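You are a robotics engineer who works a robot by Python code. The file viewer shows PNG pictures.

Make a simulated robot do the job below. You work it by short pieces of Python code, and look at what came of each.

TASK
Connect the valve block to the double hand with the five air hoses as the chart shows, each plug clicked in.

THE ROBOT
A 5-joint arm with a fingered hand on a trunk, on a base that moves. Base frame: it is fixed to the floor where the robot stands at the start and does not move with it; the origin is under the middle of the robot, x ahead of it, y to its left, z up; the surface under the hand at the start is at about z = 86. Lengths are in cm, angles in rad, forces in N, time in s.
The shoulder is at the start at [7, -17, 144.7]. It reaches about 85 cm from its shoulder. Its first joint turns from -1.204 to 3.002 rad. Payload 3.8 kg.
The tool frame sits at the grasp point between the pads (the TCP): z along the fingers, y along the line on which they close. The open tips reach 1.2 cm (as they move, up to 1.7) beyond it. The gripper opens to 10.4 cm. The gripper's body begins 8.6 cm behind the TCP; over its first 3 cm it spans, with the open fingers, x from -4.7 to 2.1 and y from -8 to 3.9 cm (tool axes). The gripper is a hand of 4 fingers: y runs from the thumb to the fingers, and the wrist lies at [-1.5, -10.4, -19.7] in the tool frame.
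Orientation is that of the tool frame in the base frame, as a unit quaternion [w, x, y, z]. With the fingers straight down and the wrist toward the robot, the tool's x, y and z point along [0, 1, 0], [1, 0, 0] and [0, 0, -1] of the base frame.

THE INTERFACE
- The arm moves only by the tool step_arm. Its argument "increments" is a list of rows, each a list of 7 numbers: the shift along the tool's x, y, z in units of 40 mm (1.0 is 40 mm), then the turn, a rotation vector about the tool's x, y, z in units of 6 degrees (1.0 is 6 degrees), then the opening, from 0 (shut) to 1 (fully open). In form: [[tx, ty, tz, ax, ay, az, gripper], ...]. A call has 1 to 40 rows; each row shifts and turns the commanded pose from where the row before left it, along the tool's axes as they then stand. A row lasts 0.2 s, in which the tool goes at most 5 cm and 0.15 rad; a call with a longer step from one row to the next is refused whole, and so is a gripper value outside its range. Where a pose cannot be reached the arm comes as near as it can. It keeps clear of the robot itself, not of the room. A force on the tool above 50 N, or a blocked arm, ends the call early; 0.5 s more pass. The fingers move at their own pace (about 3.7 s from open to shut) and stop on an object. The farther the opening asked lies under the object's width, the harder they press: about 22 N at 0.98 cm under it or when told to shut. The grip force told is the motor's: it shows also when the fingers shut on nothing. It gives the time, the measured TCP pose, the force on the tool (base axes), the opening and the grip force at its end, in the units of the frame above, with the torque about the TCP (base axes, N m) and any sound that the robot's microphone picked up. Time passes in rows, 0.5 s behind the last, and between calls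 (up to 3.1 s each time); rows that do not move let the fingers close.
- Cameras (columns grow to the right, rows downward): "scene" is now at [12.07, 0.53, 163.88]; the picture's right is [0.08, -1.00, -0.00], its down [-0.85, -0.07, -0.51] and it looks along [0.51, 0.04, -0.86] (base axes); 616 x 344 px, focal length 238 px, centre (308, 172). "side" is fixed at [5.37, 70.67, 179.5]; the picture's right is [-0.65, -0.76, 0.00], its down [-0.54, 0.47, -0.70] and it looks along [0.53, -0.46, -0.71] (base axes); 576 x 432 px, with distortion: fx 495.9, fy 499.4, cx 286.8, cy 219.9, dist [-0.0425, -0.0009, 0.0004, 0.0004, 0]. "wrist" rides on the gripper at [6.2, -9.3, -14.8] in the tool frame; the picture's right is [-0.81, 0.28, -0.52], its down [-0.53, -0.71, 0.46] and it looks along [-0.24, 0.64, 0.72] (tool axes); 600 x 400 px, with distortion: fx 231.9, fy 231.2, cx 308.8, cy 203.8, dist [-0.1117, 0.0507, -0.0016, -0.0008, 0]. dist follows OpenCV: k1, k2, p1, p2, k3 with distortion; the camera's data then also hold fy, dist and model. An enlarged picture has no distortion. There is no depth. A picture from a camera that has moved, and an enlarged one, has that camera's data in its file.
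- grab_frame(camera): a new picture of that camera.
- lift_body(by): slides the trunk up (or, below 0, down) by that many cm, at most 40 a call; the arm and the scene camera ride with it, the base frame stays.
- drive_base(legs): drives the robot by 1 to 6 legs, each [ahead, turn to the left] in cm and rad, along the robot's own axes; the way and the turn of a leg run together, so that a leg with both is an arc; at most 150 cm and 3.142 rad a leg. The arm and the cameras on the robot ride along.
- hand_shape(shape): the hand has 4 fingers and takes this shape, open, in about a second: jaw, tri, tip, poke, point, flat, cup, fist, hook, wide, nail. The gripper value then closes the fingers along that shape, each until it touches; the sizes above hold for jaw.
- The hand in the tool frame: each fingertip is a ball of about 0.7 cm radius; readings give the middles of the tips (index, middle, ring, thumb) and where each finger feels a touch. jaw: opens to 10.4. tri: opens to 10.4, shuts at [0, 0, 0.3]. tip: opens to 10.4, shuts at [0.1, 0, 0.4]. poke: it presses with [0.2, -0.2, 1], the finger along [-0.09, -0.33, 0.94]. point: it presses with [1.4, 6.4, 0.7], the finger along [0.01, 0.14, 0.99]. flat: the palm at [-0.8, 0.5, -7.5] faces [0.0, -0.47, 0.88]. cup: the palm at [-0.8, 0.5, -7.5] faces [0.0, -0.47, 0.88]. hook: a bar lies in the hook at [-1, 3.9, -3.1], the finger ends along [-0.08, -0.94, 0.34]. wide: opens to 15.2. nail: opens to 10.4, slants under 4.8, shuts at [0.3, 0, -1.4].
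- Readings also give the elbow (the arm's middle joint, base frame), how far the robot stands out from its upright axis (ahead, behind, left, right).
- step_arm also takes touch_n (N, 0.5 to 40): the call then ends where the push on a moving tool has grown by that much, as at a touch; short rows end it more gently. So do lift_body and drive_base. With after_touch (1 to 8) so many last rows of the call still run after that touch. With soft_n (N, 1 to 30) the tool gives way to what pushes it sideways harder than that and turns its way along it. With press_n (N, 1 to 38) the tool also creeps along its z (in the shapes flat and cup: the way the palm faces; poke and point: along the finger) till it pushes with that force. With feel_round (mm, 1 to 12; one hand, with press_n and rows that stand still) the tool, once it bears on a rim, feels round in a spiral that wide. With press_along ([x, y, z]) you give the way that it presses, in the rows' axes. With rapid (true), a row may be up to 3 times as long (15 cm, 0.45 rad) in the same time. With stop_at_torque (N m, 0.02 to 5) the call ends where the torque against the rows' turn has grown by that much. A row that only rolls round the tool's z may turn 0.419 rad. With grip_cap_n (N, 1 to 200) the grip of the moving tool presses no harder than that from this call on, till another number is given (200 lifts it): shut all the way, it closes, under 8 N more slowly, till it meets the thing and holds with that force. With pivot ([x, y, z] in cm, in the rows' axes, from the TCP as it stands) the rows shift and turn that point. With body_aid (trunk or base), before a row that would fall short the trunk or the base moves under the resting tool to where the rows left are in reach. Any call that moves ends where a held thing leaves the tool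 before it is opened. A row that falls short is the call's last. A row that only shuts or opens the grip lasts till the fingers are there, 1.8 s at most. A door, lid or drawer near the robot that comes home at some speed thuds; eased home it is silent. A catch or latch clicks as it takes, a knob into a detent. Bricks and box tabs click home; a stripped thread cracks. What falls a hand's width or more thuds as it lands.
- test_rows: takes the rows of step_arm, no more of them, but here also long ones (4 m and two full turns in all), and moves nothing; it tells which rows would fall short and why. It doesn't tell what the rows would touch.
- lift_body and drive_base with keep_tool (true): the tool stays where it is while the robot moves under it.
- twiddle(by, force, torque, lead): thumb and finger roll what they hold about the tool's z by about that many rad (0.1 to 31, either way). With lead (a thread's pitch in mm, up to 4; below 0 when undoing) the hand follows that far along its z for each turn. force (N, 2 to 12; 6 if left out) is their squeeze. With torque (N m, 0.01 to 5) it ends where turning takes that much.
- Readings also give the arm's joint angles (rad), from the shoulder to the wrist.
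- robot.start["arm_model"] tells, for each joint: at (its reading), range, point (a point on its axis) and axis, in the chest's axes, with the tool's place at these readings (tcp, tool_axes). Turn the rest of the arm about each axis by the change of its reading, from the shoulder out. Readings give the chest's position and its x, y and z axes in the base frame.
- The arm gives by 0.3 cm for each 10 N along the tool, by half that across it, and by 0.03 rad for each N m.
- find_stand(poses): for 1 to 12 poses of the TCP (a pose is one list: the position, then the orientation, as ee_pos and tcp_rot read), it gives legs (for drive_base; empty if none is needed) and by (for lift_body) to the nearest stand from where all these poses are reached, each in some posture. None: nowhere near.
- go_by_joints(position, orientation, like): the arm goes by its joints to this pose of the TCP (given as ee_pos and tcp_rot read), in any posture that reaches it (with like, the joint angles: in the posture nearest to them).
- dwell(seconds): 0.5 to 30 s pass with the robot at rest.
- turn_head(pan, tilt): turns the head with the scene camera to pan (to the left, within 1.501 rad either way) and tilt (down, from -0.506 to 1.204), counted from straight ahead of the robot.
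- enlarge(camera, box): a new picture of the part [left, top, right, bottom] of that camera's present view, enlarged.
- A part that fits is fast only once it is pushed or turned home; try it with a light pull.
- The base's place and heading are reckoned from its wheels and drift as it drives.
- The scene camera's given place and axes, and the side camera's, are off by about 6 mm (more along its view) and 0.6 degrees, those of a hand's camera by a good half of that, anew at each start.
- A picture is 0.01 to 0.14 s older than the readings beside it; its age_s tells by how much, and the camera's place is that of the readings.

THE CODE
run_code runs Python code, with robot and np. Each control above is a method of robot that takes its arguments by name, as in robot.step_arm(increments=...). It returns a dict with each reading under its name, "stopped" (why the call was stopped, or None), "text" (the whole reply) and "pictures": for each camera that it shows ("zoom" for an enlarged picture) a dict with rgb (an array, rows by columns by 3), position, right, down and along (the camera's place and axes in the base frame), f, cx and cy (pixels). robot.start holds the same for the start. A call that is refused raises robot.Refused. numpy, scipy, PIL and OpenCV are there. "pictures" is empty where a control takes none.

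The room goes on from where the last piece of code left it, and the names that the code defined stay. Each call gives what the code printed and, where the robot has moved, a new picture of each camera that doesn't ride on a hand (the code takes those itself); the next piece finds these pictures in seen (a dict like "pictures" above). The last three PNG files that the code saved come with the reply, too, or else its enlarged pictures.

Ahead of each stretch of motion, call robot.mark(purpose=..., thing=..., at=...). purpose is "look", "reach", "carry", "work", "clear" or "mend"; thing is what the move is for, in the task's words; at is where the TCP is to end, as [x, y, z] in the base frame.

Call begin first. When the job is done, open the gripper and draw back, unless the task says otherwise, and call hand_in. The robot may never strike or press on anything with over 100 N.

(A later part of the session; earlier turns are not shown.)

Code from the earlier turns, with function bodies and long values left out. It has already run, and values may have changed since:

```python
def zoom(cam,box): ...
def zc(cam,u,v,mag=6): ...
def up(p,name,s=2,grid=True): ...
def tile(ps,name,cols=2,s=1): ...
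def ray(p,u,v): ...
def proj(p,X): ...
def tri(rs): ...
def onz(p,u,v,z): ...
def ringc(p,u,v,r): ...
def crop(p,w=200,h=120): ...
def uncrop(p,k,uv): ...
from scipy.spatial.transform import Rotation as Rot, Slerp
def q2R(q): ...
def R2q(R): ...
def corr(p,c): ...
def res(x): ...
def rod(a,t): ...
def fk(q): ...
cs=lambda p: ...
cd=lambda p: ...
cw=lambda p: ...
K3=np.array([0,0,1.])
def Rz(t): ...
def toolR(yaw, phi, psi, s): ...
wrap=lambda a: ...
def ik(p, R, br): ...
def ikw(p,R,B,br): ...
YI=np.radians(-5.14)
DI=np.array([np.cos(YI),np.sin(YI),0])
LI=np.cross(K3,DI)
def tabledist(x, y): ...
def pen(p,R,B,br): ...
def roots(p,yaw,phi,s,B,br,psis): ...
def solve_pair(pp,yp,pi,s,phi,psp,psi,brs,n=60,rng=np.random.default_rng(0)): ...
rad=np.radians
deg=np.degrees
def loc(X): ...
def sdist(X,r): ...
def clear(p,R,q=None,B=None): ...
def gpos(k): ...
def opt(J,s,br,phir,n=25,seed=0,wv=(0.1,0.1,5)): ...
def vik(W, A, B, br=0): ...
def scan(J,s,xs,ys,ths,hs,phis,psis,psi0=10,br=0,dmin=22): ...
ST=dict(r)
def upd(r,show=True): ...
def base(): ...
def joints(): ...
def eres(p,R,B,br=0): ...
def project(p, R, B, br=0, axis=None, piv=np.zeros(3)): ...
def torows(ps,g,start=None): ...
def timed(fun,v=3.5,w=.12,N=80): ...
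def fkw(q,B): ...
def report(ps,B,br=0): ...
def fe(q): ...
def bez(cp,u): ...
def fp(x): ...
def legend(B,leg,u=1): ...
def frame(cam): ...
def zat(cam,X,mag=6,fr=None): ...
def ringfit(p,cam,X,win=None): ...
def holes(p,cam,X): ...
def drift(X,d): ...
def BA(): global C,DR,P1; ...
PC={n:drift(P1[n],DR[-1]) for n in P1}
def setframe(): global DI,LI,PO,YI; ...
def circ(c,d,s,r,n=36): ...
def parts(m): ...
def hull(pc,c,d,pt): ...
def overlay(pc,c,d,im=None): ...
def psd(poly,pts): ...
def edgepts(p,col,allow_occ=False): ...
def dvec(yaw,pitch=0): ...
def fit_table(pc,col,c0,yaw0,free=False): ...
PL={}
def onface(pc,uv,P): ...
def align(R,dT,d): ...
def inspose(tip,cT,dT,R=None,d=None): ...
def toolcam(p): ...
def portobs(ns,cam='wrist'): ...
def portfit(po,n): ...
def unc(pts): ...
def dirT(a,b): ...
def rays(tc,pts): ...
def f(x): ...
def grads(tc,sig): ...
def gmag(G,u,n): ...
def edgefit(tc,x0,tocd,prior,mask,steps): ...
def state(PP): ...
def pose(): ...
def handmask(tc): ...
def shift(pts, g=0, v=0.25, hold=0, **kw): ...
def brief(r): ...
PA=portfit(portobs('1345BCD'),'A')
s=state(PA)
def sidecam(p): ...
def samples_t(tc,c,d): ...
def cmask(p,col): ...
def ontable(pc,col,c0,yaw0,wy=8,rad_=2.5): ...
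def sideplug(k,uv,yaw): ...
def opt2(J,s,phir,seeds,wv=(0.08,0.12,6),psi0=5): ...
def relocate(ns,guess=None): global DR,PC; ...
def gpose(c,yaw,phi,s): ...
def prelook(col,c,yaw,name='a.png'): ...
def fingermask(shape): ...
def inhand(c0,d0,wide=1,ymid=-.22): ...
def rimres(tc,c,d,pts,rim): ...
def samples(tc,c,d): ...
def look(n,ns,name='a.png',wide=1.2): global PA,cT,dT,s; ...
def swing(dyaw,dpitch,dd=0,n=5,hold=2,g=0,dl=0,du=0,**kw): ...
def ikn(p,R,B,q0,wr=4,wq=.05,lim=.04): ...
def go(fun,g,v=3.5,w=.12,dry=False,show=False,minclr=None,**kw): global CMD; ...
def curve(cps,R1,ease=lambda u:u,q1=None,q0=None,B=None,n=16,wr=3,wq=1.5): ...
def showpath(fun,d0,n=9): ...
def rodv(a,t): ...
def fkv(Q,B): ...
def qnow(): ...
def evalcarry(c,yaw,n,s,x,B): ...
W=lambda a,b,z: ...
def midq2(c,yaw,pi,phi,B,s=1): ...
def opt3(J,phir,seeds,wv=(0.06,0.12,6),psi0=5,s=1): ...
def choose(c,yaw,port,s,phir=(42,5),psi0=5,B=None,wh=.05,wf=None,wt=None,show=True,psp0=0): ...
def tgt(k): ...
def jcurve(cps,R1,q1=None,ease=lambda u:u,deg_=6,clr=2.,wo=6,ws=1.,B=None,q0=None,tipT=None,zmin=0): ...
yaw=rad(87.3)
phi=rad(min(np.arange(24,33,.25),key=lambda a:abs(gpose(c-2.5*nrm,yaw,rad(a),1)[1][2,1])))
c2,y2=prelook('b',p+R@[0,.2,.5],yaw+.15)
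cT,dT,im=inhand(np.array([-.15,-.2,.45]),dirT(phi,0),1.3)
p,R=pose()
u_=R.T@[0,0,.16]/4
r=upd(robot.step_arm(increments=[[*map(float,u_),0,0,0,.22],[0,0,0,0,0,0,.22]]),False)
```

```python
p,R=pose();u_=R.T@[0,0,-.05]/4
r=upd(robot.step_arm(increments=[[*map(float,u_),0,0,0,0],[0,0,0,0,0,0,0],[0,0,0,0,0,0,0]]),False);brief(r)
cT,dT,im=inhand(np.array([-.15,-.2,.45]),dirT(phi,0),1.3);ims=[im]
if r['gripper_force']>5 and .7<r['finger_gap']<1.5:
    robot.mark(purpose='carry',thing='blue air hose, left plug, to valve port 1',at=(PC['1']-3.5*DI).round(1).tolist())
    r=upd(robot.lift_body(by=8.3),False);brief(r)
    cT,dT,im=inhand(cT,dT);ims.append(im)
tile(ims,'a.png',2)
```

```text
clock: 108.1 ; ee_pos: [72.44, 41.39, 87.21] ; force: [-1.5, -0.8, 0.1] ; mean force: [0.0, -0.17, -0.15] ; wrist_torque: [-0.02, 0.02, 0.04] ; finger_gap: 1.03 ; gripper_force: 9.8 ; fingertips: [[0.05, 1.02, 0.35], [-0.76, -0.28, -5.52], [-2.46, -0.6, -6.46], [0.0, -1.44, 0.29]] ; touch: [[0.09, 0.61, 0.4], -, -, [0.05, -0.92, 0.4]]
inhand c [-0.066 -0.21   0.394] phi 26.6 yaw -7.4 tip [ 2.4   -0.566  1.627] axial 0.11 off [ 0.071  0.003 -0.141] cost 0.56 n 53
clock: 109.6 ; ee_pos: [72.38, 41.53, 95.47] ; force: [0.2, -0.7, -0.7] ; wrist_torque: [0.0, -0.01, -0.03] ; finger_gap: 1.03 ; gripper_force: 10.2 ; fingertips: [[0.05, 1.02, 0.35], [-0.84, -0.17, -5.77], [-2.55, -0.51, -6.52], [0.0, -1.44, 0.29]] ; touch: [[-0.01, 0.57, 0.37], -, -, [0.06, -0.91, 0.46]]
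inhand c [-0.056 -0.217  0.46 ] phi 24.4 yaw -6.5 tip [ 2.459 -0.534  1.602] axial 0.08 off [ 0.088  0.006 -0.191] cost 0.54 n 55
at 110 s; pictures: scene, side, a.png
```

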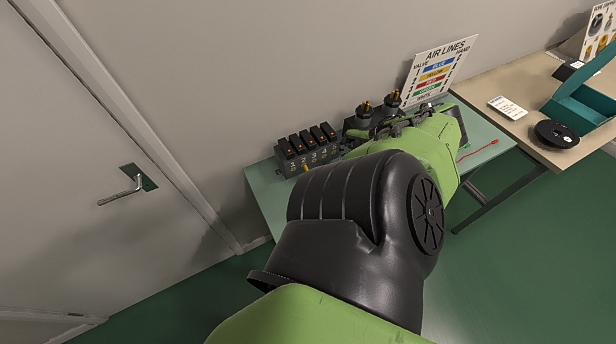

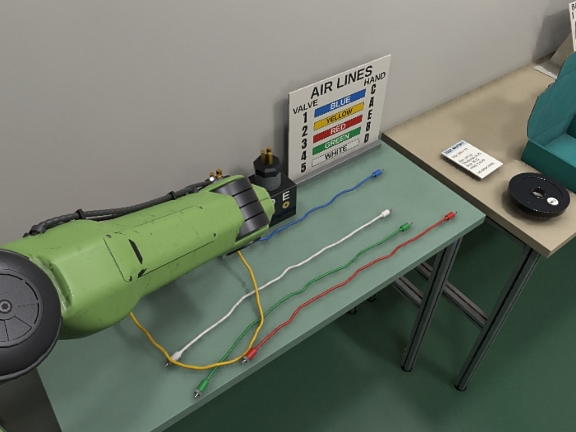

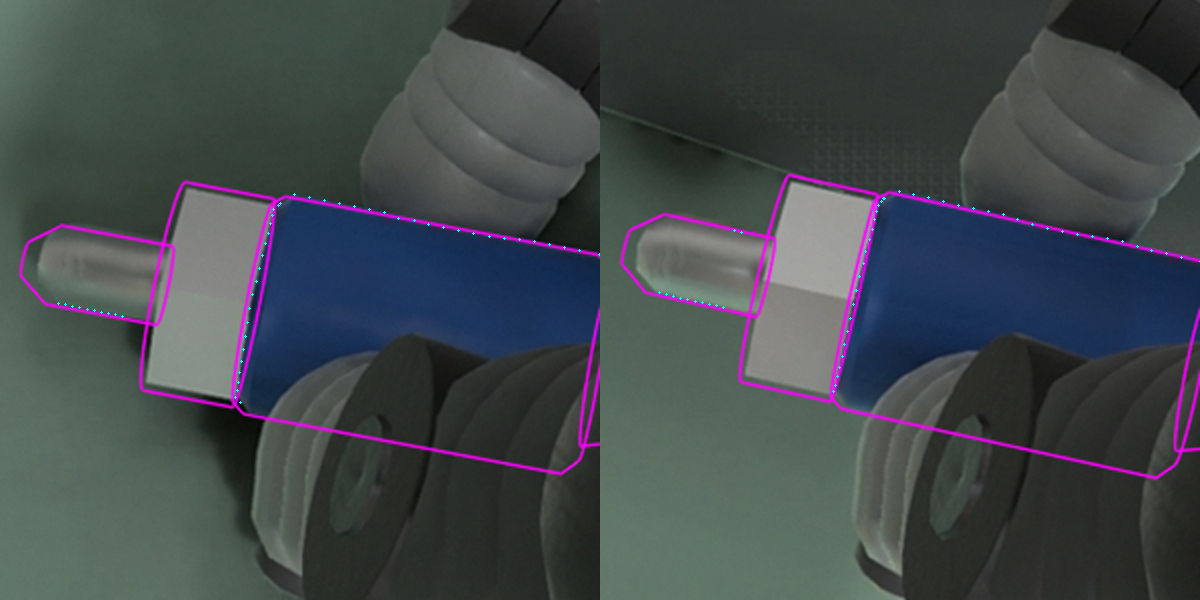

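```python
pa,Ra=inspose(PC['1']-1.3*DI,cT,dT,toolR(YI,phi,0,1));p,R=pose()
fun=jcurve([W(-10,-11,96),W(-8,0,97),pa],Ra,clr=2.,wo=5,tipT=cT+2.7*dT,zmin=93);showpath(fun,dT,9)
P_,Q_=project(pa+2.3*DI,Rz(rad(-10))@Ra,base(),axis=DI);print(ikw(P_,Q_,base(),0)[0],clear(P_,Q_).round(1))
r=go(fun,0,v=1.8,w=.09,minclr=1.5)
look('1','1345')
```

```text
[ -5.4 -18.7  95.5] [-0.75  1.05  0.75  0.74  1.83] [95.  3.  0.] 1.5
[ -7.  -15.8  95.4] [-0.86  1.09  0.91  0.64  2.08] [ 87.  10. -10.] 2.2
[ -7.3 -12.3  95.5] [-0.95  1.15  1.1   0.47  2.38] [ 75.  13. -19.] 2.2
[-6.6 -8.1 95.2] [-1.    1.22  1.32  0.19  2.67] [ 61.  12. -25.] 2.0
[-6.  -4.5 94.8] [-0.99  1.21  1.55 -0.19  2.84] [ 49.  10. -24.] 2.3
[-5.8 -2.8 94.9] [-0.89  1.1   1.74 -0.64  2.84] [ 37.   9. -16.] 3.4
[-6.  -2.  94.9] [-0.71  0.92  1.82 -1.05  2.75] [ 23.   7. -10.] 4.5
[-5.7 -0.8 93.6] [-0.49  0.75  1.77 -1.34  2.67] [ 9.  4. -8.] 4.9
[-4.2 -0.2 91.8] [-0.27  0.63  1.6  -1.54  2.65] [-5. -0. -6.] 3.3
[-0.116  0.604  1.451 -1.624  2.704] [ 2.3  3.3  5.3  5.   3.4  5.   6.3  8.2  0.5  1.1  2.9  7.7  7.1  9.  11.1]
rows 25 qmin [-1.004  0.633  0.77  -1.544  1.863] qmax [-0.266  1.227  1.822  0.728  2.855] dq 0.15 hand clr 1.6 arm clr 12.6 e 0.001
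clock: 116.0 ; ee_pos: [75.03, 59.61, 91.91] ; force: [-0.4, 0.7, -0.3] ; wrist_torque: [0.01, -0.02, 0.02] ; finger_gap: 1.0 ; gripper_force: 10.0 ; fingertips: [[0.05, 1.02, 0.35], [-0.84, -0.17, -5.77], [-2.46, -0.47, -6.54], [0.0, -1.44, 0.29]] ; touch: [[0.07, 0.6, 0.41], -, -, [0.12, -0.9, 0.49]]
err [-0.03   0.022  0.023] [-0.071  0.288 -0.001]
1 left -0.18 up -0.05 1.4 | 3 left -0.12 up 0.06 1.3 | 
portfit [-0.017 -0.155  0.021  0.132 -0.023] sd [0.02  0.04  0.088] cost 0.2
inhand c [-0.111 -0.202  0.321] phi 31.8 yaw -5.8 tip [ 2.24  -0.483  1.777] axial 0.17 off [ 0.068 -0.001 -0.11 ] cost 0.43 n 72
PIN depth -1.45 left 0.16 up -0.26 | yaw 0.1 pitch -7.6 roll -6.0
at 121 s; pictures: scene, side, a.png
```

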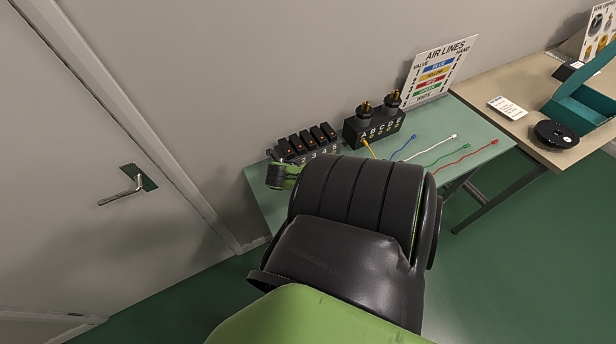

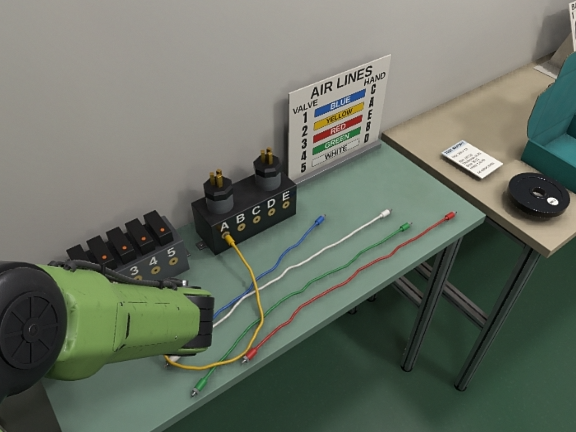

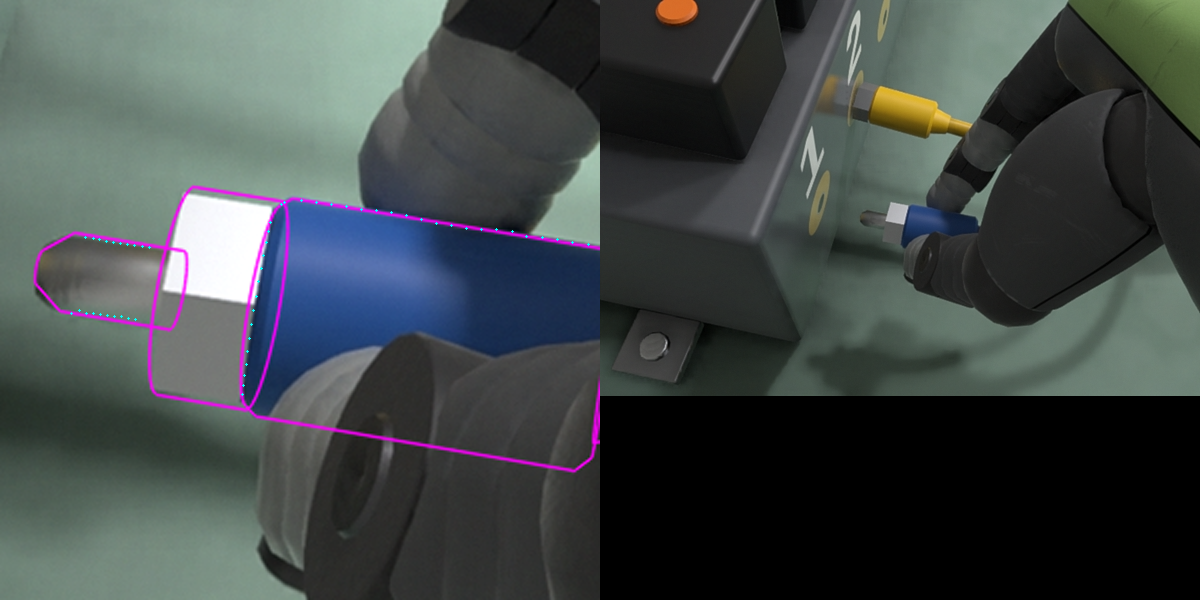

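```python
BIAS={1:np.array([0,-.03,-.08]),-1:np.array([0,-.03,.04])}
def tomouth(depth=-.3):
    b=BIAS[int(np.sign(dT[0]))];p,R=pose();piv=cT+2.78*dT;B=base();t0=p+R@piv;d0=R@dT
    t1=PA+depth*DI+b[1]*LI+b[2]*K3;start=project(t0,R,B,axis=d0,piv=piv)
    n=int(max(3,np.linalg.norm(t1-t0)/.4,deg(np.arccos(min(1,d0@DI)))/2));ps=[]
    for u in np.arange(1,n+1)/n:
        d=d0*(1-u)+DI*u;d/=np.linalg.norm(d);ps.append(project(t0+(t1-t0)*u,align(R,dT,d),B,axis=d,piv=piv))
    report(ps,B);r=upd(robot.step_arm(increments=torows(ps,0,start=start),touch_n=5),False);brief(r)
def enter(depth=.5):
    b=BIAS[int(np.sign(dT[0]))];l,u=b[1]-s[1],b[2]-s[2]
    return shift([[max(.03,-s[0]-.2),l,u],[-s[0]+depth,l,u]],v=.3,hold=2,touch_n=6)
robot.mark(purpose='work',thing='blue air hose, plug into valve port 1',at=(PC['1']-1.8*DI).round(1).tolist())
tomouth(-.35);look('1','1345')
```

```text
rows 3 qmin [-0.329  0.637  1.601 -1.498  2.695] qmax [-0.281  0.658  1.608 -1.381  2.797] dq 0.06 hand clr 2.5 arm clr 12.6 e 0.0
clock: 123.3 ; ee_pos: [76.09, 59.36, 91.71] ; force: [0.9, 0.1, 0.2] ; wrist_torque: [0.0, -0.01, 0.05] ; finger_gap: 0.99 ; gripper_force: 10.1 ; fingertips: [[0.1, 1.13, 0.42], [-0.84, -0.17, -5.77], [-2.46, -0.47, -6.54], [0.06, -1.37, 0.15]] ; touch: [[0.0, 0.58, 0.34], -, -, [0.07, -0.83, 0.44]]
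1 left -0.26 up -0.14 1.18 | 3 left -0.24 up -0.00 1.39 | 4 left -0.15 up 0.09 1.47 | 5 left -0.03 up 0.15 1.32 | 
portfit [-0.06  -0.193  0.085  0.297  0.157] sd [0.018 0.023 0.061] cost 0.9
inhand c [-0.1   -0.21   0.314] phi 33.1 yaw -6.3 tip [ 2.214 -0.516  1.823] axial 0.16 off [ 0.067  0.007 -0.101] cost 0.44 n 65
PIN depth -0.27 left -0.09 up -0.28 | yaw 1.0 pitch -1.0 roll -12.5
at 128 s; pictures: scene, side, a.png
```

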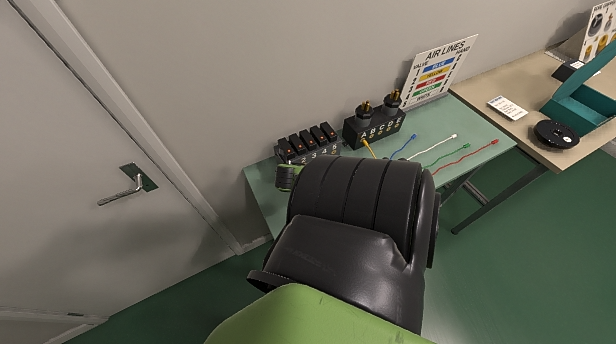

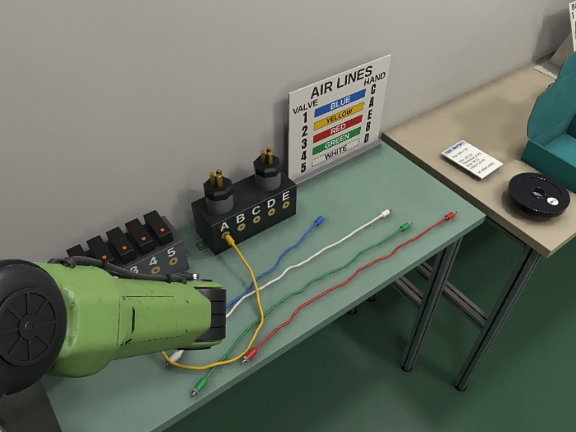

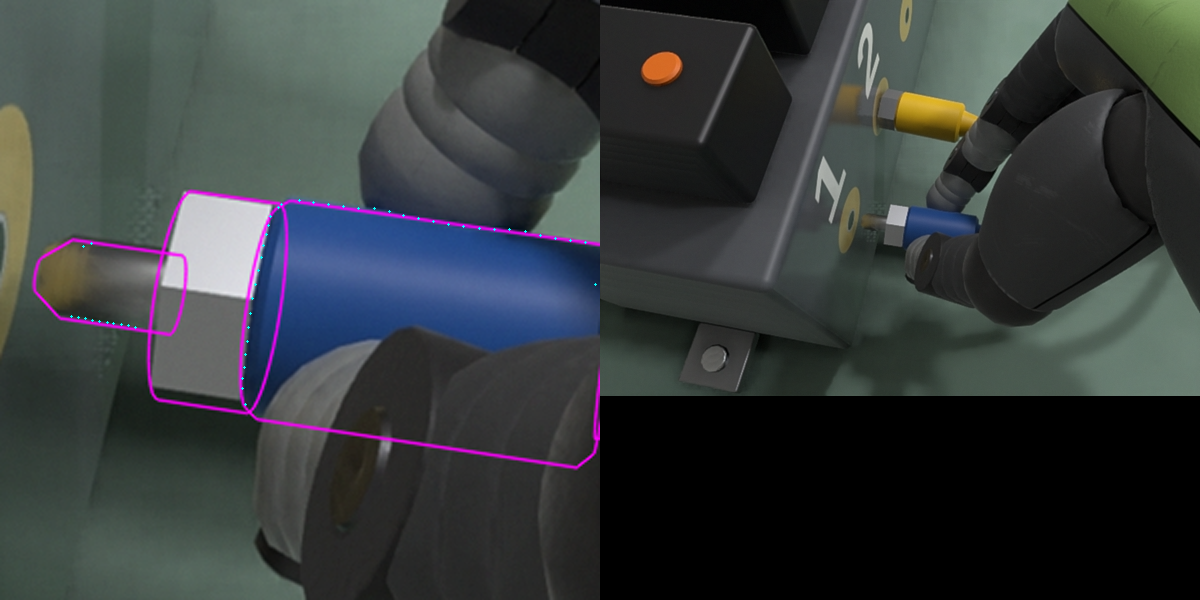

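```python
r=enter();look('1','1345')
```

```text
clock: 133.6 ; ee_pos: [76.9, 59.27, 91.88] ; force: [-3.2, 0.2, 0.2] ; mean force: [-3.03, -0.16, -0.2] ; wrist_torque: [-0.03, -0.02, 0.01] ; finger_gap: 0.86 ; gripper_force: 22.2 ; fingertips: [[0.13, 1.0, 0.44], [-0.84, -0.17, -5.77], [-2.46, -0.47, -6.54], [-0.11, -1.21, 0.23]] ; touch: [[0.02, 0.71, 0.54], -, -, [-0.05, -0.69, 0.44]]
3 left 0.50 up 0.89 1.52 | 4 left 0.80 up 0.98 1.39 | 5 left 1.20 up 1.10 1.41 | 
portfit [ 0.155 -0.169  0.058  0.297 -0.004] sd [0.042 0.095 0.151] cost 0.9
inhand c [-0.172 -0.173  0.255] phi 33.4 yaw -10.4 tip [ 2.111 -0.678  1.758] axial 0.26 off [ 0.061 -0.    -0.093] cost 0.48 n 52
PIN depth 0.23 left 0.11 up 0.12 | yaw 5.1 pitch -0.2 roll -12.2
at 134 s; pictures: scene, side, a.png
```

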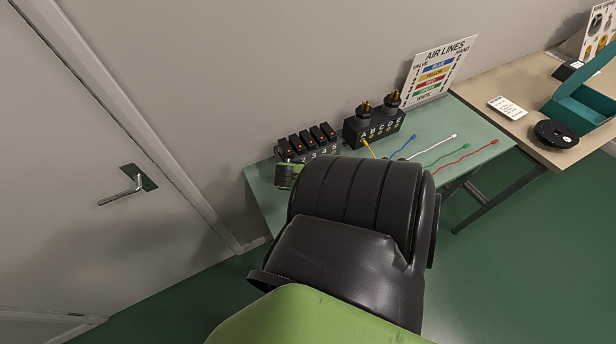

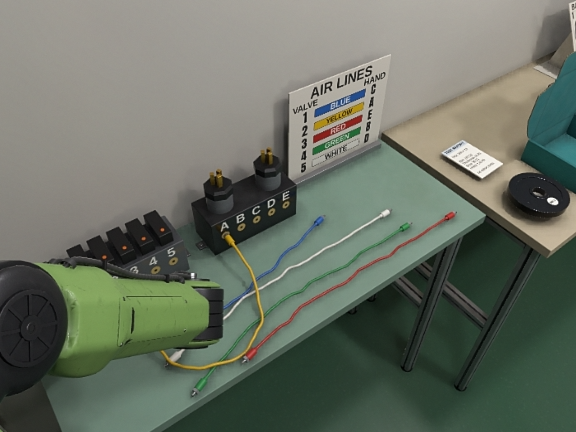

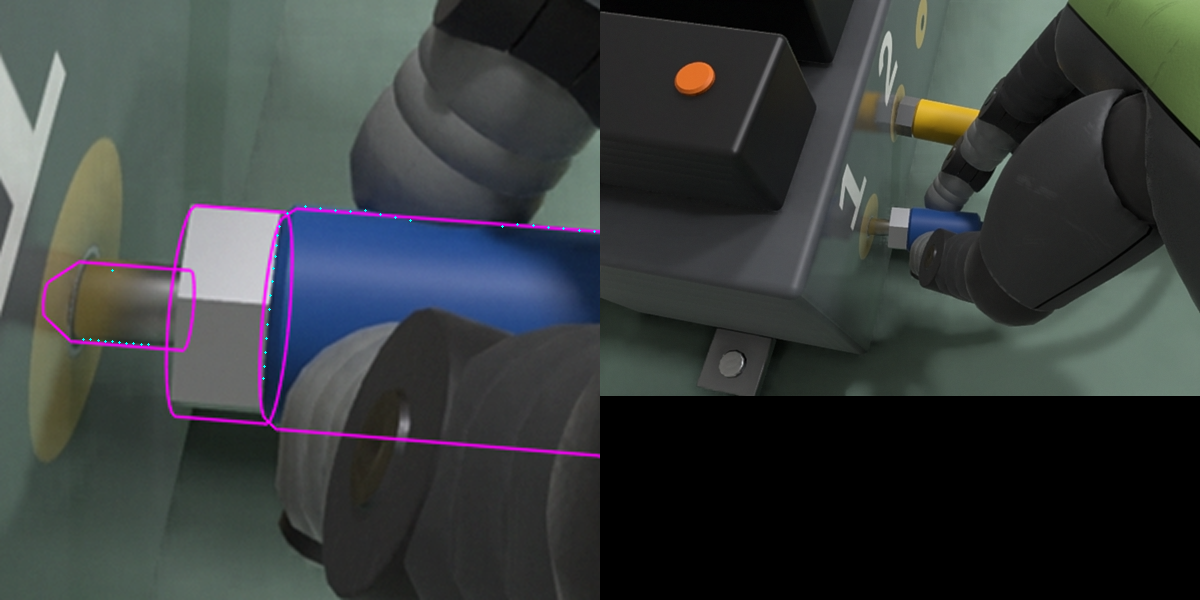

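```python
def press(n,ns,dd=1.1,yw=8):
    sg=int(np.sign(dT[0]));p,R=pose();d=R@dT
    dl=float(np.clip(2.3*(d@LI),-.25,.25))-(.05 if sg<0 else 0);du=float(np.clip(2.3*d[2],-.15,.15))+(-.06 if sg>0 else .05)
    r=swing(-yw*sg,0,dd=dd,dl=dl,du=du,n=6,hold=2)
    if r.get('heard'):
        F=np.array(r.get('mean force',r['force']))@DI
        r2=swing(yw*sg*.7,0,dd=(F-4)/15,n=5,hold=2)
    else: print('NO SNAP')
    look(n,ns)
press('1','1345')
```

```text
rows 8 qmin [-0.293  0.631  1.512 -1.454  2.792] qmax [-0.212  0.658  1.573 -1.385  2.834] dq 0.02 hand clr 0.19 arm clr 11.0 e 0.0
clock: 135.6 ; ee_pos: [77.07, 59.3, 92.02] ; force: [-15.1, 0.2, 2.4] ; mean force: [-15.44, 0.51, 1.75] ; wrist_torque: [-0.01, 0.06, 0.02] ; finger_gap: 0.83 ; gripper_force: 22.1 ; fingertips: [[0.1, 1.17, 0.39], [-0.84, -0.17, -5.77], [-2.46, -0.47, -6.54], [-0.29, -1.01, 0.13]] ; touch: [[0.01, 0.79, 0.56], -, -, [-0.25, -0.61, 0.28]]
F axial -15.4 left -0.8 up 1.8
NO SNAP

Traceback (most recent call last):
  File "code81", line 10, in press
    look(n,ns)
    ~~~~^^^^^^
  File "code51", line 6, in look
    PA=portfit(portobs(ns),n);cT,dT,im=inhand(cT,dT,wide);s=state(PA);tile([im,zc('wrist',290,235,2.5)],name,2,1)
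  File "code30", line 5, in portfit
    so=least_squares(f,np.zeros(5));print('portfit',so.x,'sd',np.sqrt(np.diag(np.linalg.inv(so.jac.T@so.jac)))[:3],'cost',round(so.cost,1));return T(so.x,PC[n])
  File "code30", line 4, in f
    def f(x): return np.r_[np.concatenate([(proj(pc,T(x,PC[k]))-uv)/.6 for k,pc,uv in po]),x[:3]/.5,x[3:]/.3]
                           ~~~~~~~~~~~~~~^^^^^^^^^^^^^^^^^^^^^^^^^^^^^^^^^^^^^^^^^^^^^^^^^
ValueError: need at least one array to concatenate
at 136 s; pictures: scene, side, 468_zoom.png, 469_zoom.png, 470_zoom.png
```

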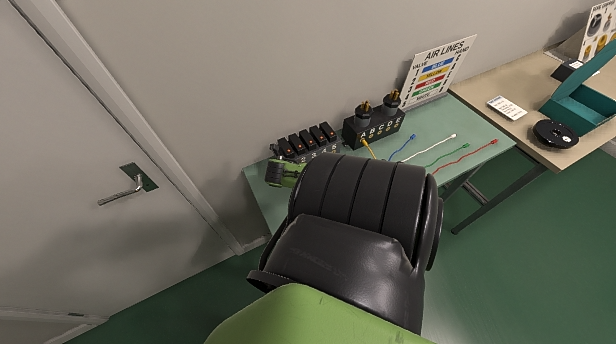

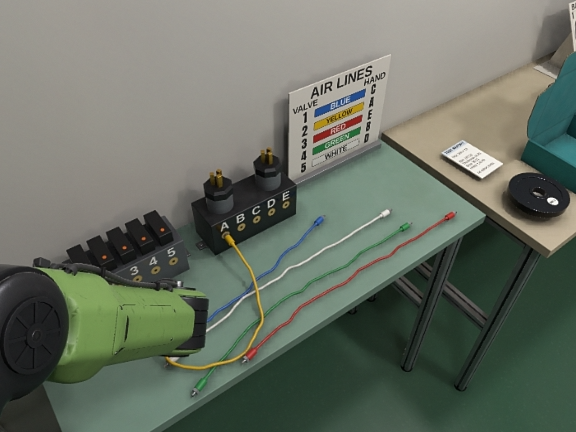

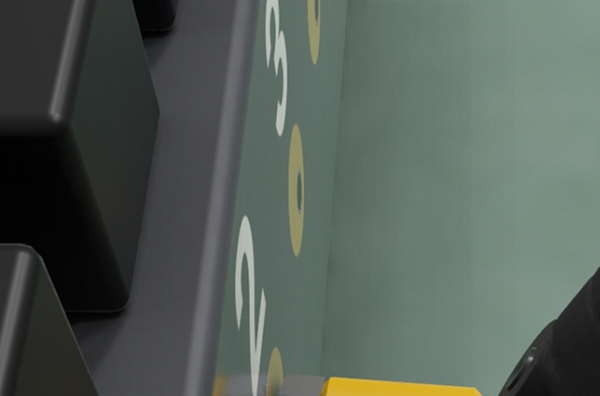

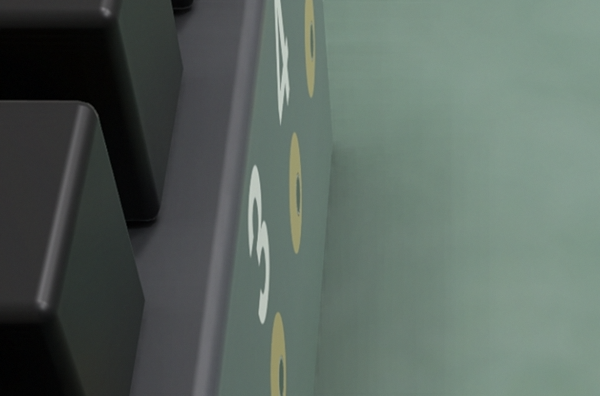

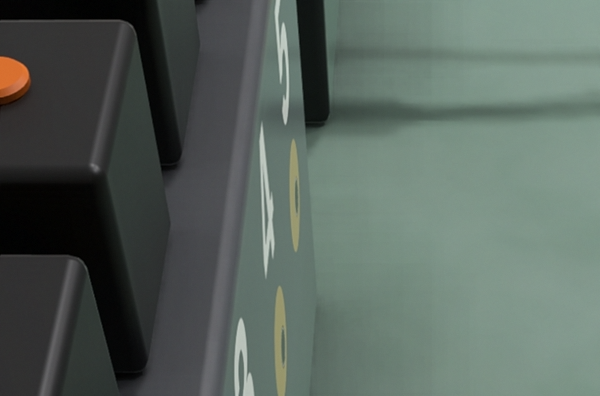

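```python
def look(n,ns,name='a.png',wide=1.2):
    global PA,cT,dT,s
    po=portobs(ns)
    if len(po)>=2: PA=portfit(po,n)
    cT,dT,im=inhand(cT,dT,wide,ymid=(ST['fingertips'][0][1]+ST['fingertips'][3][1])/4-.1 if ST['gripper_force']>15 else -.22);s=state(PA);tile([im,zc('wrist',290,235,2.5)],name,2,1)
look('1','',wide=2);tile([zc('wrist',290,245)],'b.png',1,2)
```

```text
inhand c [-0.472  0.091  0.393] phi 29.4 yaw -18.8 tip [ 1.82  -0.807  1.683] axial 0.48 off [ 0.178  0.004 -0.314] cost 0.51 n 39
PIN depth 0.30 left 0.07 up 0.05 | yaw 4.2 pitch 4.8 roll -12.0
at 136 s; pictures: a.png, b.png
```

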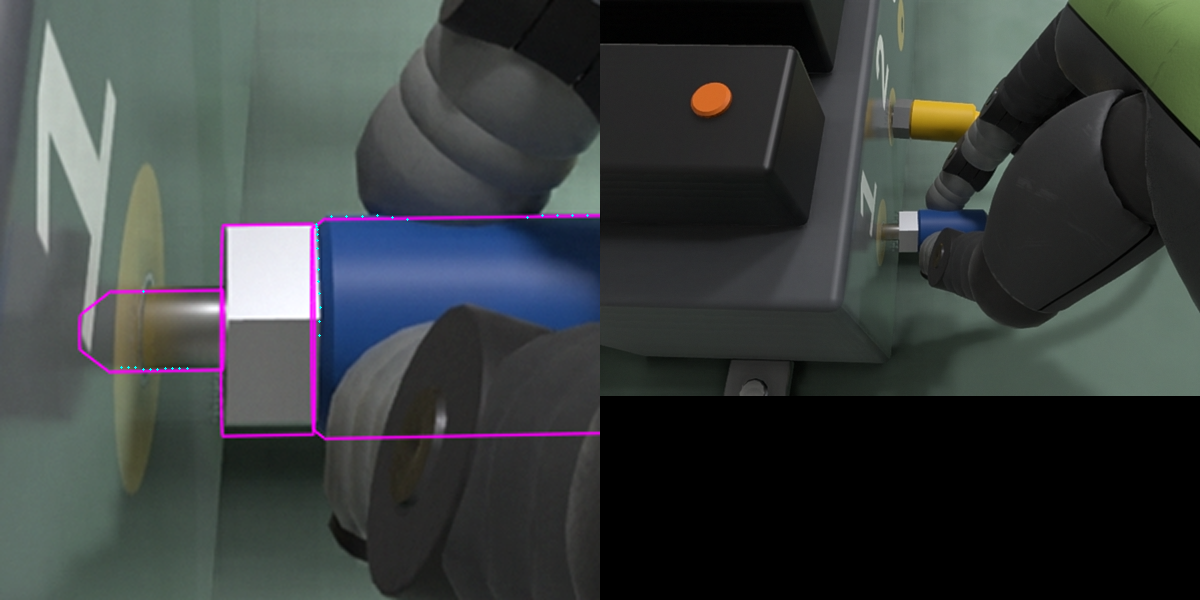

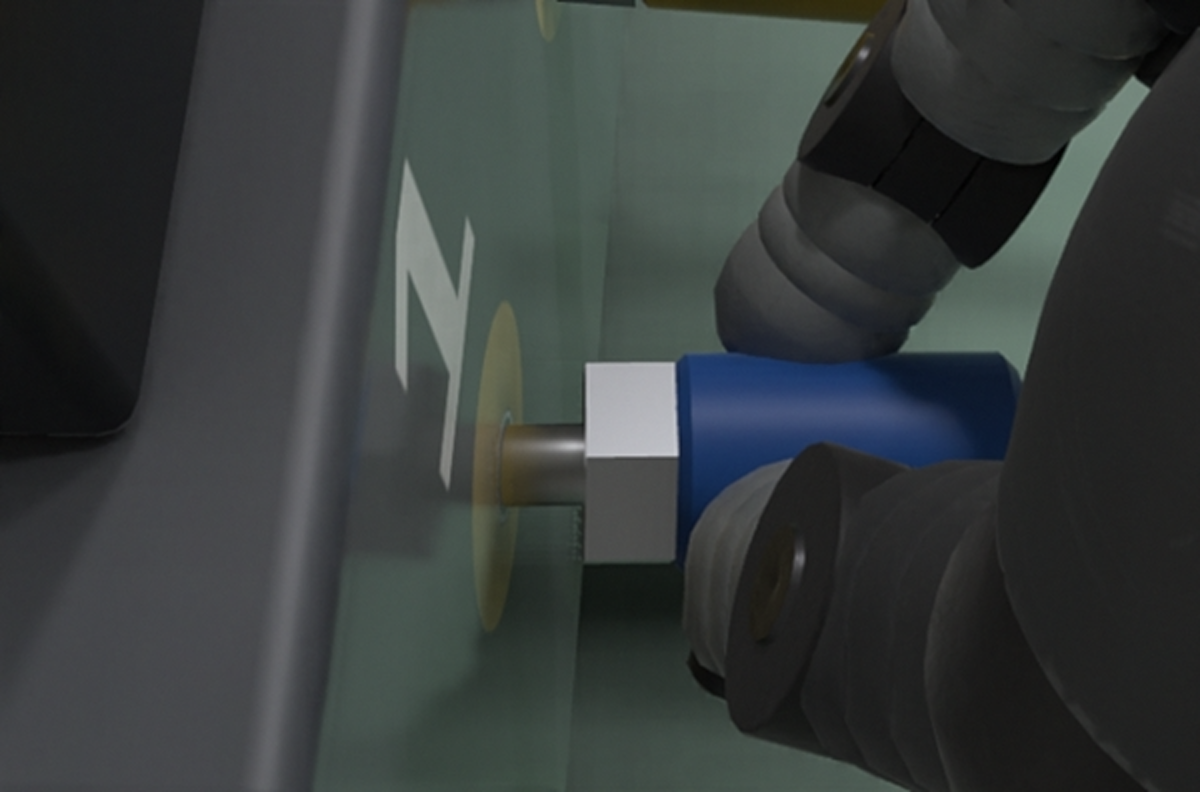

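```python
r=swing(0,0,dd=.08,dl=.22,du=.22,n=3,hold=2);look('1','',wide=1.5);tile([zc('wrist',290,245)],'b.png',1,2)
```

```text
rows 5 qmin [-0.217  0.631  1.523 -1.483  2.833] qmax [-0.214  0.632  1.527 -1.477  2.834] dq 0.0 hand clr 0.86 arm clr 11.6 e 0.0
clock: 136.7 ; ee_pos: [77.58, 59.66, 92.08] ; force: [-11.3, 0.0, 1.1] ; mean force: [-11.42, 0.49, 1.1] ; wrist_torque: [0.0, 0.06, 0.02] ; finger_gap: 0.84 ; gripper_force: 21.9 ; fingertips: [[0.1, 1.17, 0.39], [-0.84, -0.17, -5.77], [-2.46, -0.47, -6.54], [0.04, -1.02, 0.26]] ; touch: [[0.0, 0.71, 0.48], -, -, [0.02, -0.72, 0.41]] ; heard: snap
F axial -11.4 left -0.5 up 1.1

inhand c [-0.359  0.009  0.483] phi 33.8 yaw -14.0 tip [ 1.882 -0.665  1.985] axial 0.29 off [ 0.227 -0.001 -0.339] cost 0.77 n 39
PIN depth 0.81 left 0.20 up -0.09 | yaw 0.3 pitch -0.4 roll -11.9
at 137 s; pictures: scene, side, a.png, b.png
```

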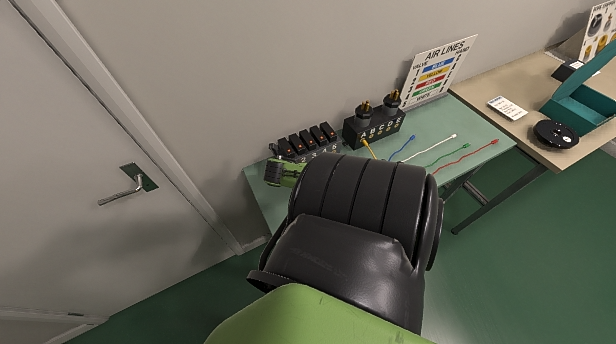

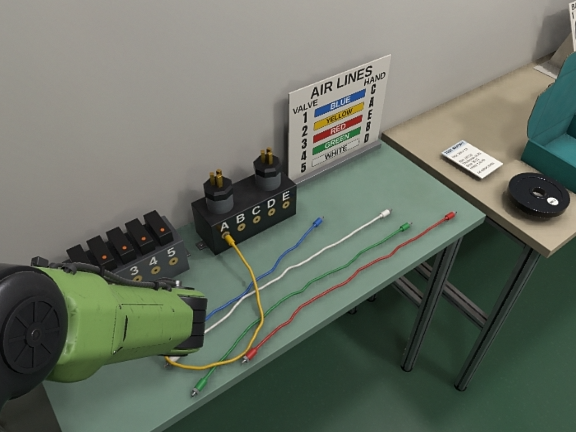

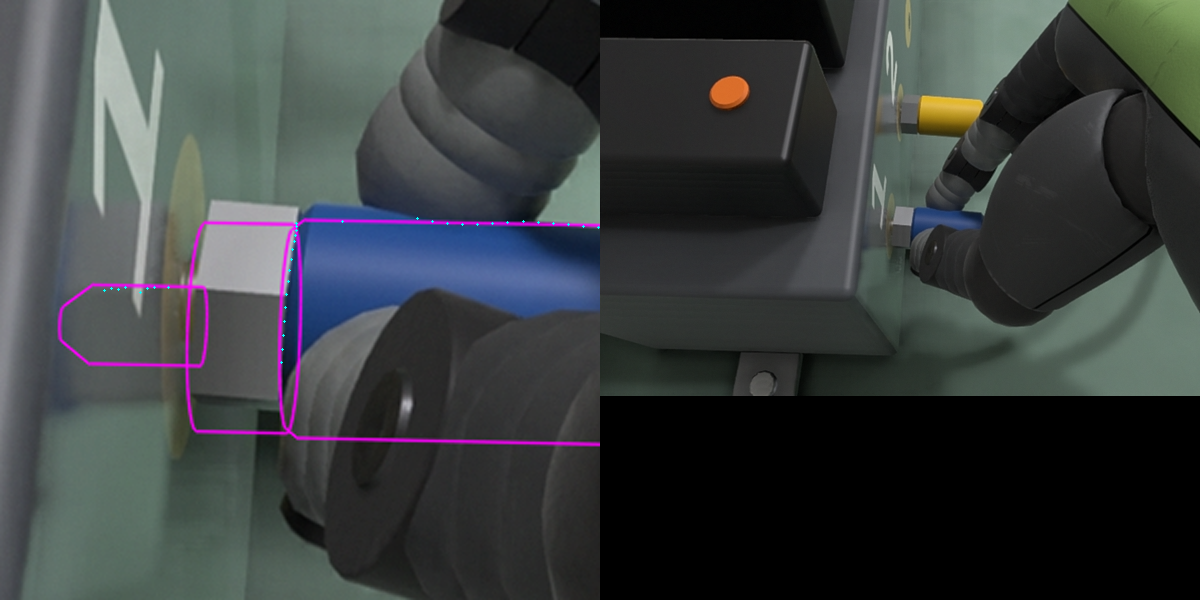

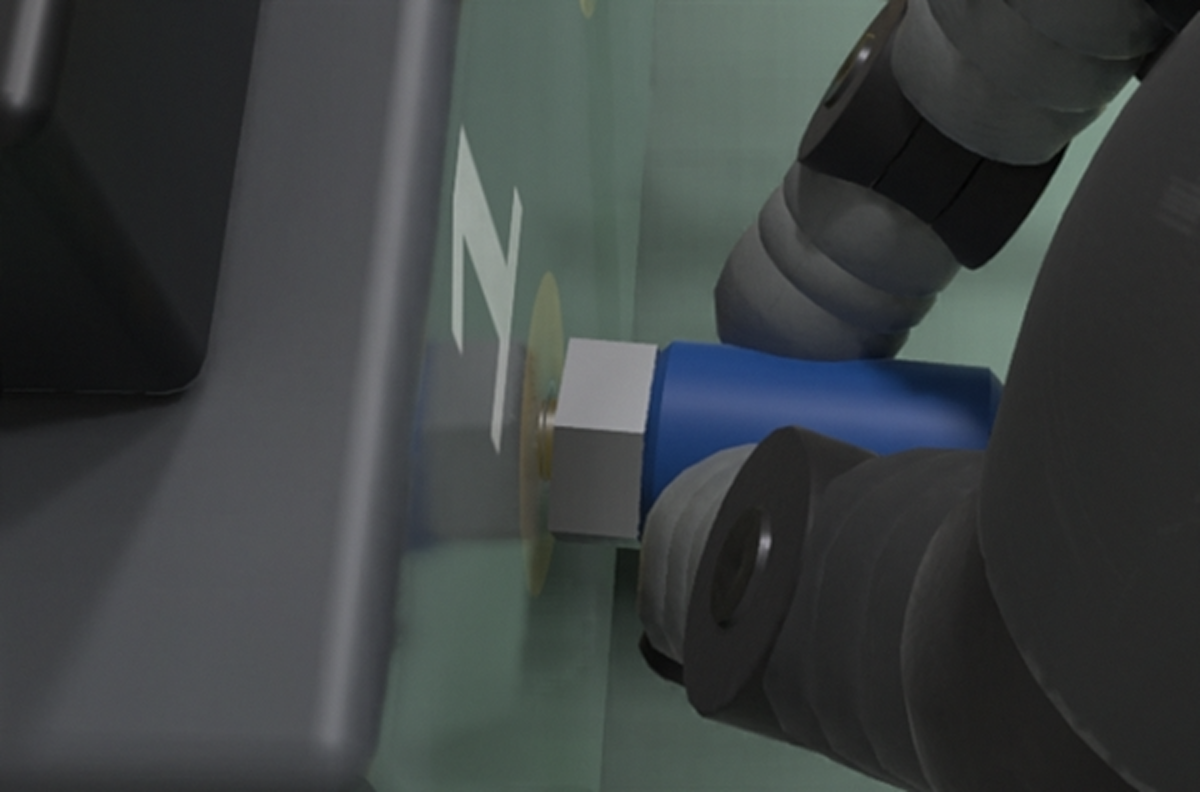

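```python
r=swing(6,0,dd=-1.05,dl=-.15,du=-.1,n=5,hold=2);tile([zc('wrist',290,245),zc('wrist',290,200,3)],'b.png',2,1.3)
```

```text
rows 7 qmin [-0.291  0.634  1.535 -1.467  2.799] qmax [-0.227  0.652  1.581 -1.414  2.825] dq 0.02 hand clr 0.88 arm clr 11.6 e 0.0
clock: 138.2 ; ee_pos: [77.27, 59.56, 91.97] ; force: [2.3, 0.6, 2.3] ; mean force: [2.11, 0.44, 1.11] ; wrist_torque: [0.01, -0.04, 0.07] ; finger_gap: 0.96 ; gripper_force: 22.2 ; fingertips: [[0.08, 0.83, 0.39], [-0.84, -0.17, -5.77], [-2.46, -0.47, -6.54], [0.4, -1.21, 0.21]] ; touch: [[0.17, 0.5, 0.51], -, -, [0.33, -0.76, 0.36]]
F axial 2.1 left 0.6 up 1.1
at 138 s; pictures: scene, side, b.png
```

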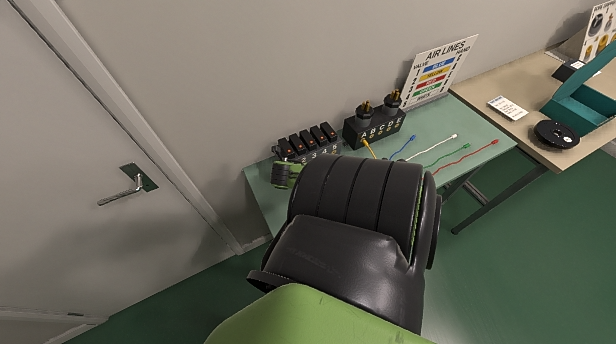

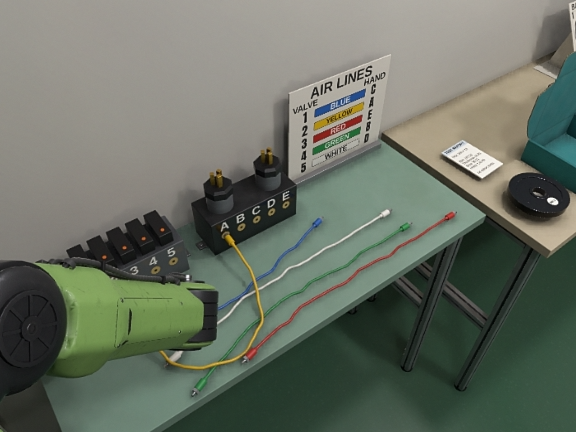

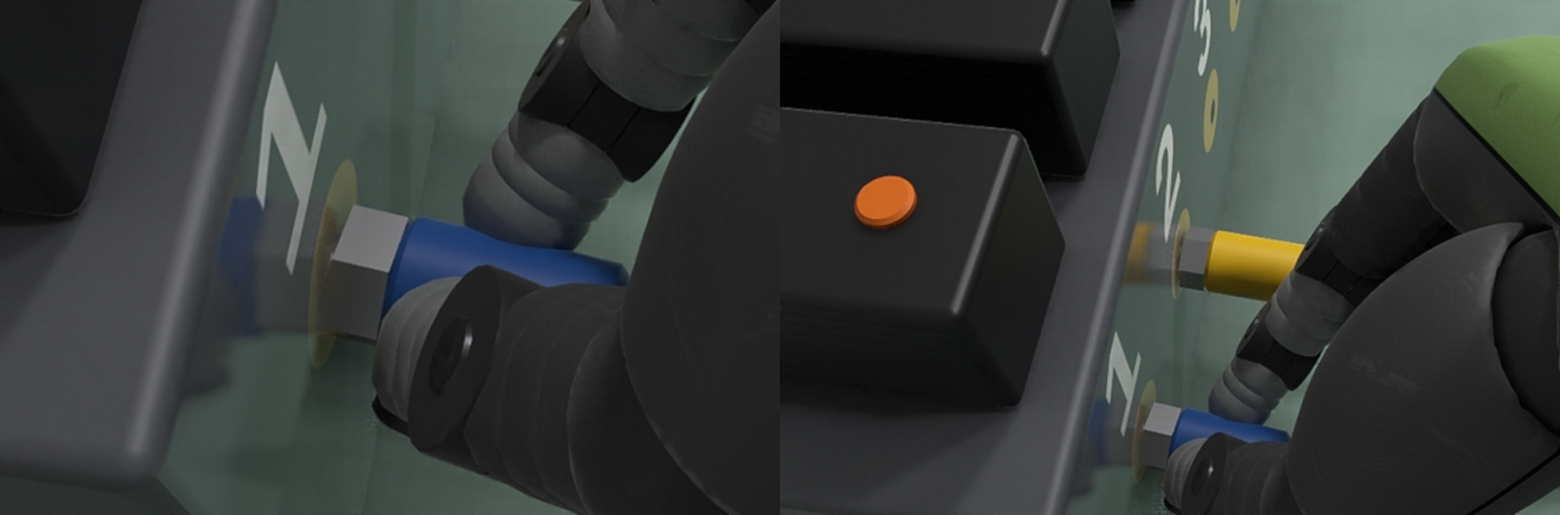

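```python
r=swing(0,0,dd=-.22,n=1,hold=2)
def release(thing,g=.26):
    robot.mark(purpose='clear',thing=thing,at=(pose()[0]+[-2,0,5]).round(1).tolist())
    r=upd(robot.step_arm(increments=[[0,0,0,0,0,0,g]]),False);brief(r)
assert np.array(r['mean force'])@DI>3.5
release('blue air hose, plug in valve port 1')
c,yaw=PL['wL'];xg=choose(c,yaw,PC['5'],1,(31,6),wh=.3)
pe=c-5*dvec(yaw)+[0,0,7];Re=toolR(yaw,xg[0],0,1);p,R=pose()
robot.mark(purpose='reach',thing='white air hose, left plug',at=(c+[0,0,.4]).round(1).tolist())
fun=jcurve([p-2*DI+[0,0,6],pe+[3,5,4],pe],Re,ease=lambda u:max(0,(u-.1)/.9),clr=2.5,wo=4,zmin=93.5);showpath(fun,dirT(xg[0],0))
r=go(fun,.28,v=2.3,w=.11,minclr=.8)
tile([frame('wrist')],'a.png',1,2);tile([zat('side',c,3),zat('scene',c,4)],'b.png',2,1.5)
```

```text
rows 3 qmin [-0.291  0.657  1.583 -1.406  2.798] qmax [-0.291  0.657  1.583 -1.406  2.798] dq 0.0 hand clr 1.39 arm clr 12.1 e 0.0
clock: 138.9 ; ee_pos: [77.18, 59.52, 92.03] ; force: [5.3, 0.2, 0.7] ; mean force: [5.08, -0.72, 2.31] ; wrist_torque: [-0.03, -0.07, 0.08] ; finger_gap: 0.89 ; gripper_force: 22.3 ; fingertips: [[0.15, 0.91, 0.38], [-0.84, -0.17, -5.77], [-2.46, -0.47, -6.54], [0.4, -1.21, 0.21]] ; touch: [[0.09, 0.51, 0.48], -, -, [0.31, -0.75, 0.56]]
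F axial 5.1 left -0.3 up 2.3
clock: 141.3 ; ee_pos: [77.3, 59.66, 91.97] ; force: [-0.1, 0.3, 0.7] ; mean force: [0.58, -0.56, 0.38] ; wrist_torque: [-0.01, 0.0, 0.01] ; finger_gap: 2.78 ; gripper_force: 0.0 ; fingertips: [[-0.03, 2.01, 0.34], [-0.81, -0.52, -4.92], [-2.55, -0.68, -5.62], [-0.01, -2.24, 0.34]]
cost 0.3 phi,psp,psi,psi2 [31.  -0.1 -2.1 -4.7] dh,df,dt [-0.794  0.     0.   ]
    [-0.855  0.804  1.111  0.599  1.488] 0.0001    [-0.414  0.834  1.289 -1.244  2.799] 0.0  mid 0.84
[-2.1 -0.1 91.9] [-0.29  0.66  1.58 -1.4   2.8 ] [-12.  -0. -12.] 1.3
[-3.3 -0.6 93.9] [-0.51  0.78  1.73 -1.19  2.89] [ -1.   5. -16.] 2.8
[-4.3 -1.  95.3] [-0.75  0.97  1.77 -0.84  2.94] [ 16.   7. -19.] 2.9
[-5.7 -0.9 95.4] [-0.92  1.15  1.67 -0.38  2.94] [ 35.   6. -25.] 2.9
[-7.9 -2.4 95.7] [-1.01  1.22  1.49  0.09  2.82] [ 52.   7. -32.] 3.7
[-11.   -5.5  96.2] [-1.02  1.18  1.3   0.45  2.58] [ 67.  11. -31.] 5.8
[-14.5  -8.4  95.7] [-0.99  1.08  1.15  0.69  2.26] [ 80.  15. -23.] 8.5
[-17.  -10.4  94.8] [-0.96  1.01  1.05  0.82  1.94] [ 94.  12. -12.] 8.2
[-18.2 -12.4  93.7] [-0.94  0.96  0.98  0.89  1.65] [104.   6.  -3.] 7.6
rows 23 qmin [-1.02   0.67   0.976 -1.368  1.65 ] qmax [-0.32   1.225  1.774  0.893  2.954] dq 0.16 hand clr 1.49 arm clr 12.5 e 0.001
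would fall short: row 16, 19 (row 16: the arm can't take that pose from this posture; short by 1.2 cm and 0.052 rad; another posture of the arm reaches the last pose; with body_aid the robot looks for a place from which the rows are in reach)
fingertips at the last pose, as now bent (base frame): [[61.7, 49.5, 93.3], [60.3, 45.2, 97.1], [60.5, 43.5, 96.7], [57.5, 48.4, 93.6]]
Traceback (most recent call last):
  File "code85", line 12, in <module>
    r=go(fun,.28,v=2.3,w=.11,minclr=.8)
  File "code57", line 18, in go
    if 'every row' not in t or dry or (minclr is not None and cl<minclr): print(t);raise RuntimeError('not run')
                                                                                   ^^^^^^^^^^^^^^^^^^^^^^^^^^^^^
RuntimeError: not run
at 141 s; pictures: scene, side
```

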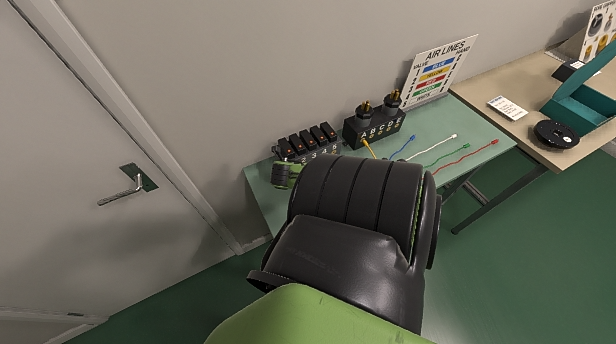

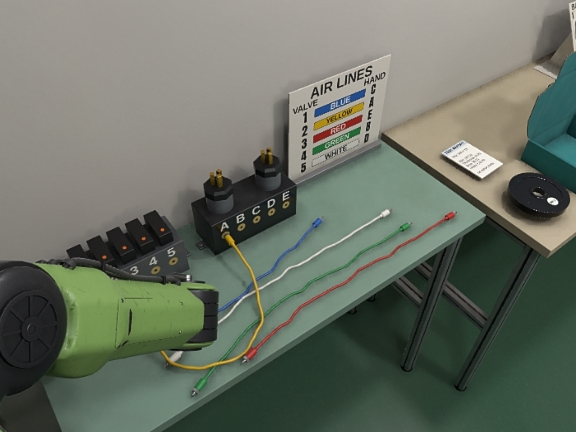

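```python
def go(fun,g,v=3.5,w=.12,dry=False,minclr=None,**kw):
    B=base()
    for k in (1,.9,.8,.72,.65,.58):
        ps=timed(fun,v*k,w*k)
        if len(ps)>40: break
        gs=g(np.arange(1,len(ps)+1)/len(ps)) if callable(g) else g
        rows=torows(ps,gs,start=fun(0));t=robot.test_rows(increments=rows)['text']
        if 'every row' in t: break
        print(len(ps),t[:130])
    report(ps,B);cl=min(clear(*x).min() for x in ps)
    if 'every row' not in t or dry or (minclr is not None and cl<minclr): raise RuntimeError('not run')
    global CMD
    CMD=ps[-1]
    r=upd(robot.step_arm(increments=rows,**kw),False);p,R=pose();brief(r)
    print('err',p-CMD[0],deg(Rot.from_matrix(R@CMD[1].T).as_rotvec()));return r
Q2MAX=1.12;pe=c-4.5*dvec(yaw)+[0,0,6]
fun=jcurve([p-3*DI+[0,0,5],pe+[2,8,3],pe],Re,ease=lambda u:max(0,(u-.1)/.9),clr=2.5,wo=4,zmin=93);showpath(fun,dirT(xg[0],0))
r=go(fun,.28,v=2.3,w=.11,minclr=.8)
tile([frame('wrist')],'a.png',1,2);tile([zat('side',c,3),zat('scene',c,4)],'b.png',2,1.5)
```

```text
[-2.1 -0.1 91.9] [-0.29  0.66  1.58 -1.4   2.8 ] [-12.  -0. -12.] 1.3
[-3.7 -0.5 93.6] [-0.49  0.75  1.73 -1.23  2.89] [ -3.   4. -16.] 3.3
[-5.2 -0.6 94.6] [-0.71  0.91  1.79 -0.93  2.94] [ 11.   6. -19.] 4.0
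[-6.9 -0.1 94.6] [-0.87  1.05  1.72 -0.5   2.93] [ 29.   6. -26.] 4.6
[-9.3 -0.9 94.4] [-0.96  1.12  1.56 -0.05  2.8 ] [ 47.   8. -31.] 5.4
[-12.2  -3.5  94.6] [-0.98  1.1   1.38  0.33  2.55] [ 63.  12. -30.] 7.0
[-15.3  -6.5  94.2] [-0.97  1.03  1.22  0.59  2.22] [ 79.  14. -21.] 7.1
[-17.5  -9.1  93.6] [-0.95  0.98  1.1   0.75  1.91] [ 93.  11. -11.] 7.0
[-18.3 -11.9  92.7] [-0.93  0.94  1.    0.84  1.63] [103.   4.  -3.] 6.6
rows 23 qmin [-0.984  0.67   0.998 -1.371  1.628] qmax [-0.322  1.126  1.789  0.841  2.952] dq 0.14 hand clr 1.57 arm clr 12.5 e 0.001
clock: 146.4 ; ee_pos: [59.8, 49.2, 92.61] ; force: [-0.5, -0.6, 0.7] ; wrist_torque: [0.0, -0.01, -0.01] ; finger_gap: 2.92 ; gripper_force: 0.0 ; fingertips: [[0.01, 2.16, 0.43], [-0.91, -0.46, -4.78], [-2.55, -0.68, -5.62], [-0.02, -2.34, 0.38]]
err [-0.204  0.14  -0.144] [ 0.149  0.242 -0.221]
at 146 s; pictures: scene, side, a.png, b.png
```

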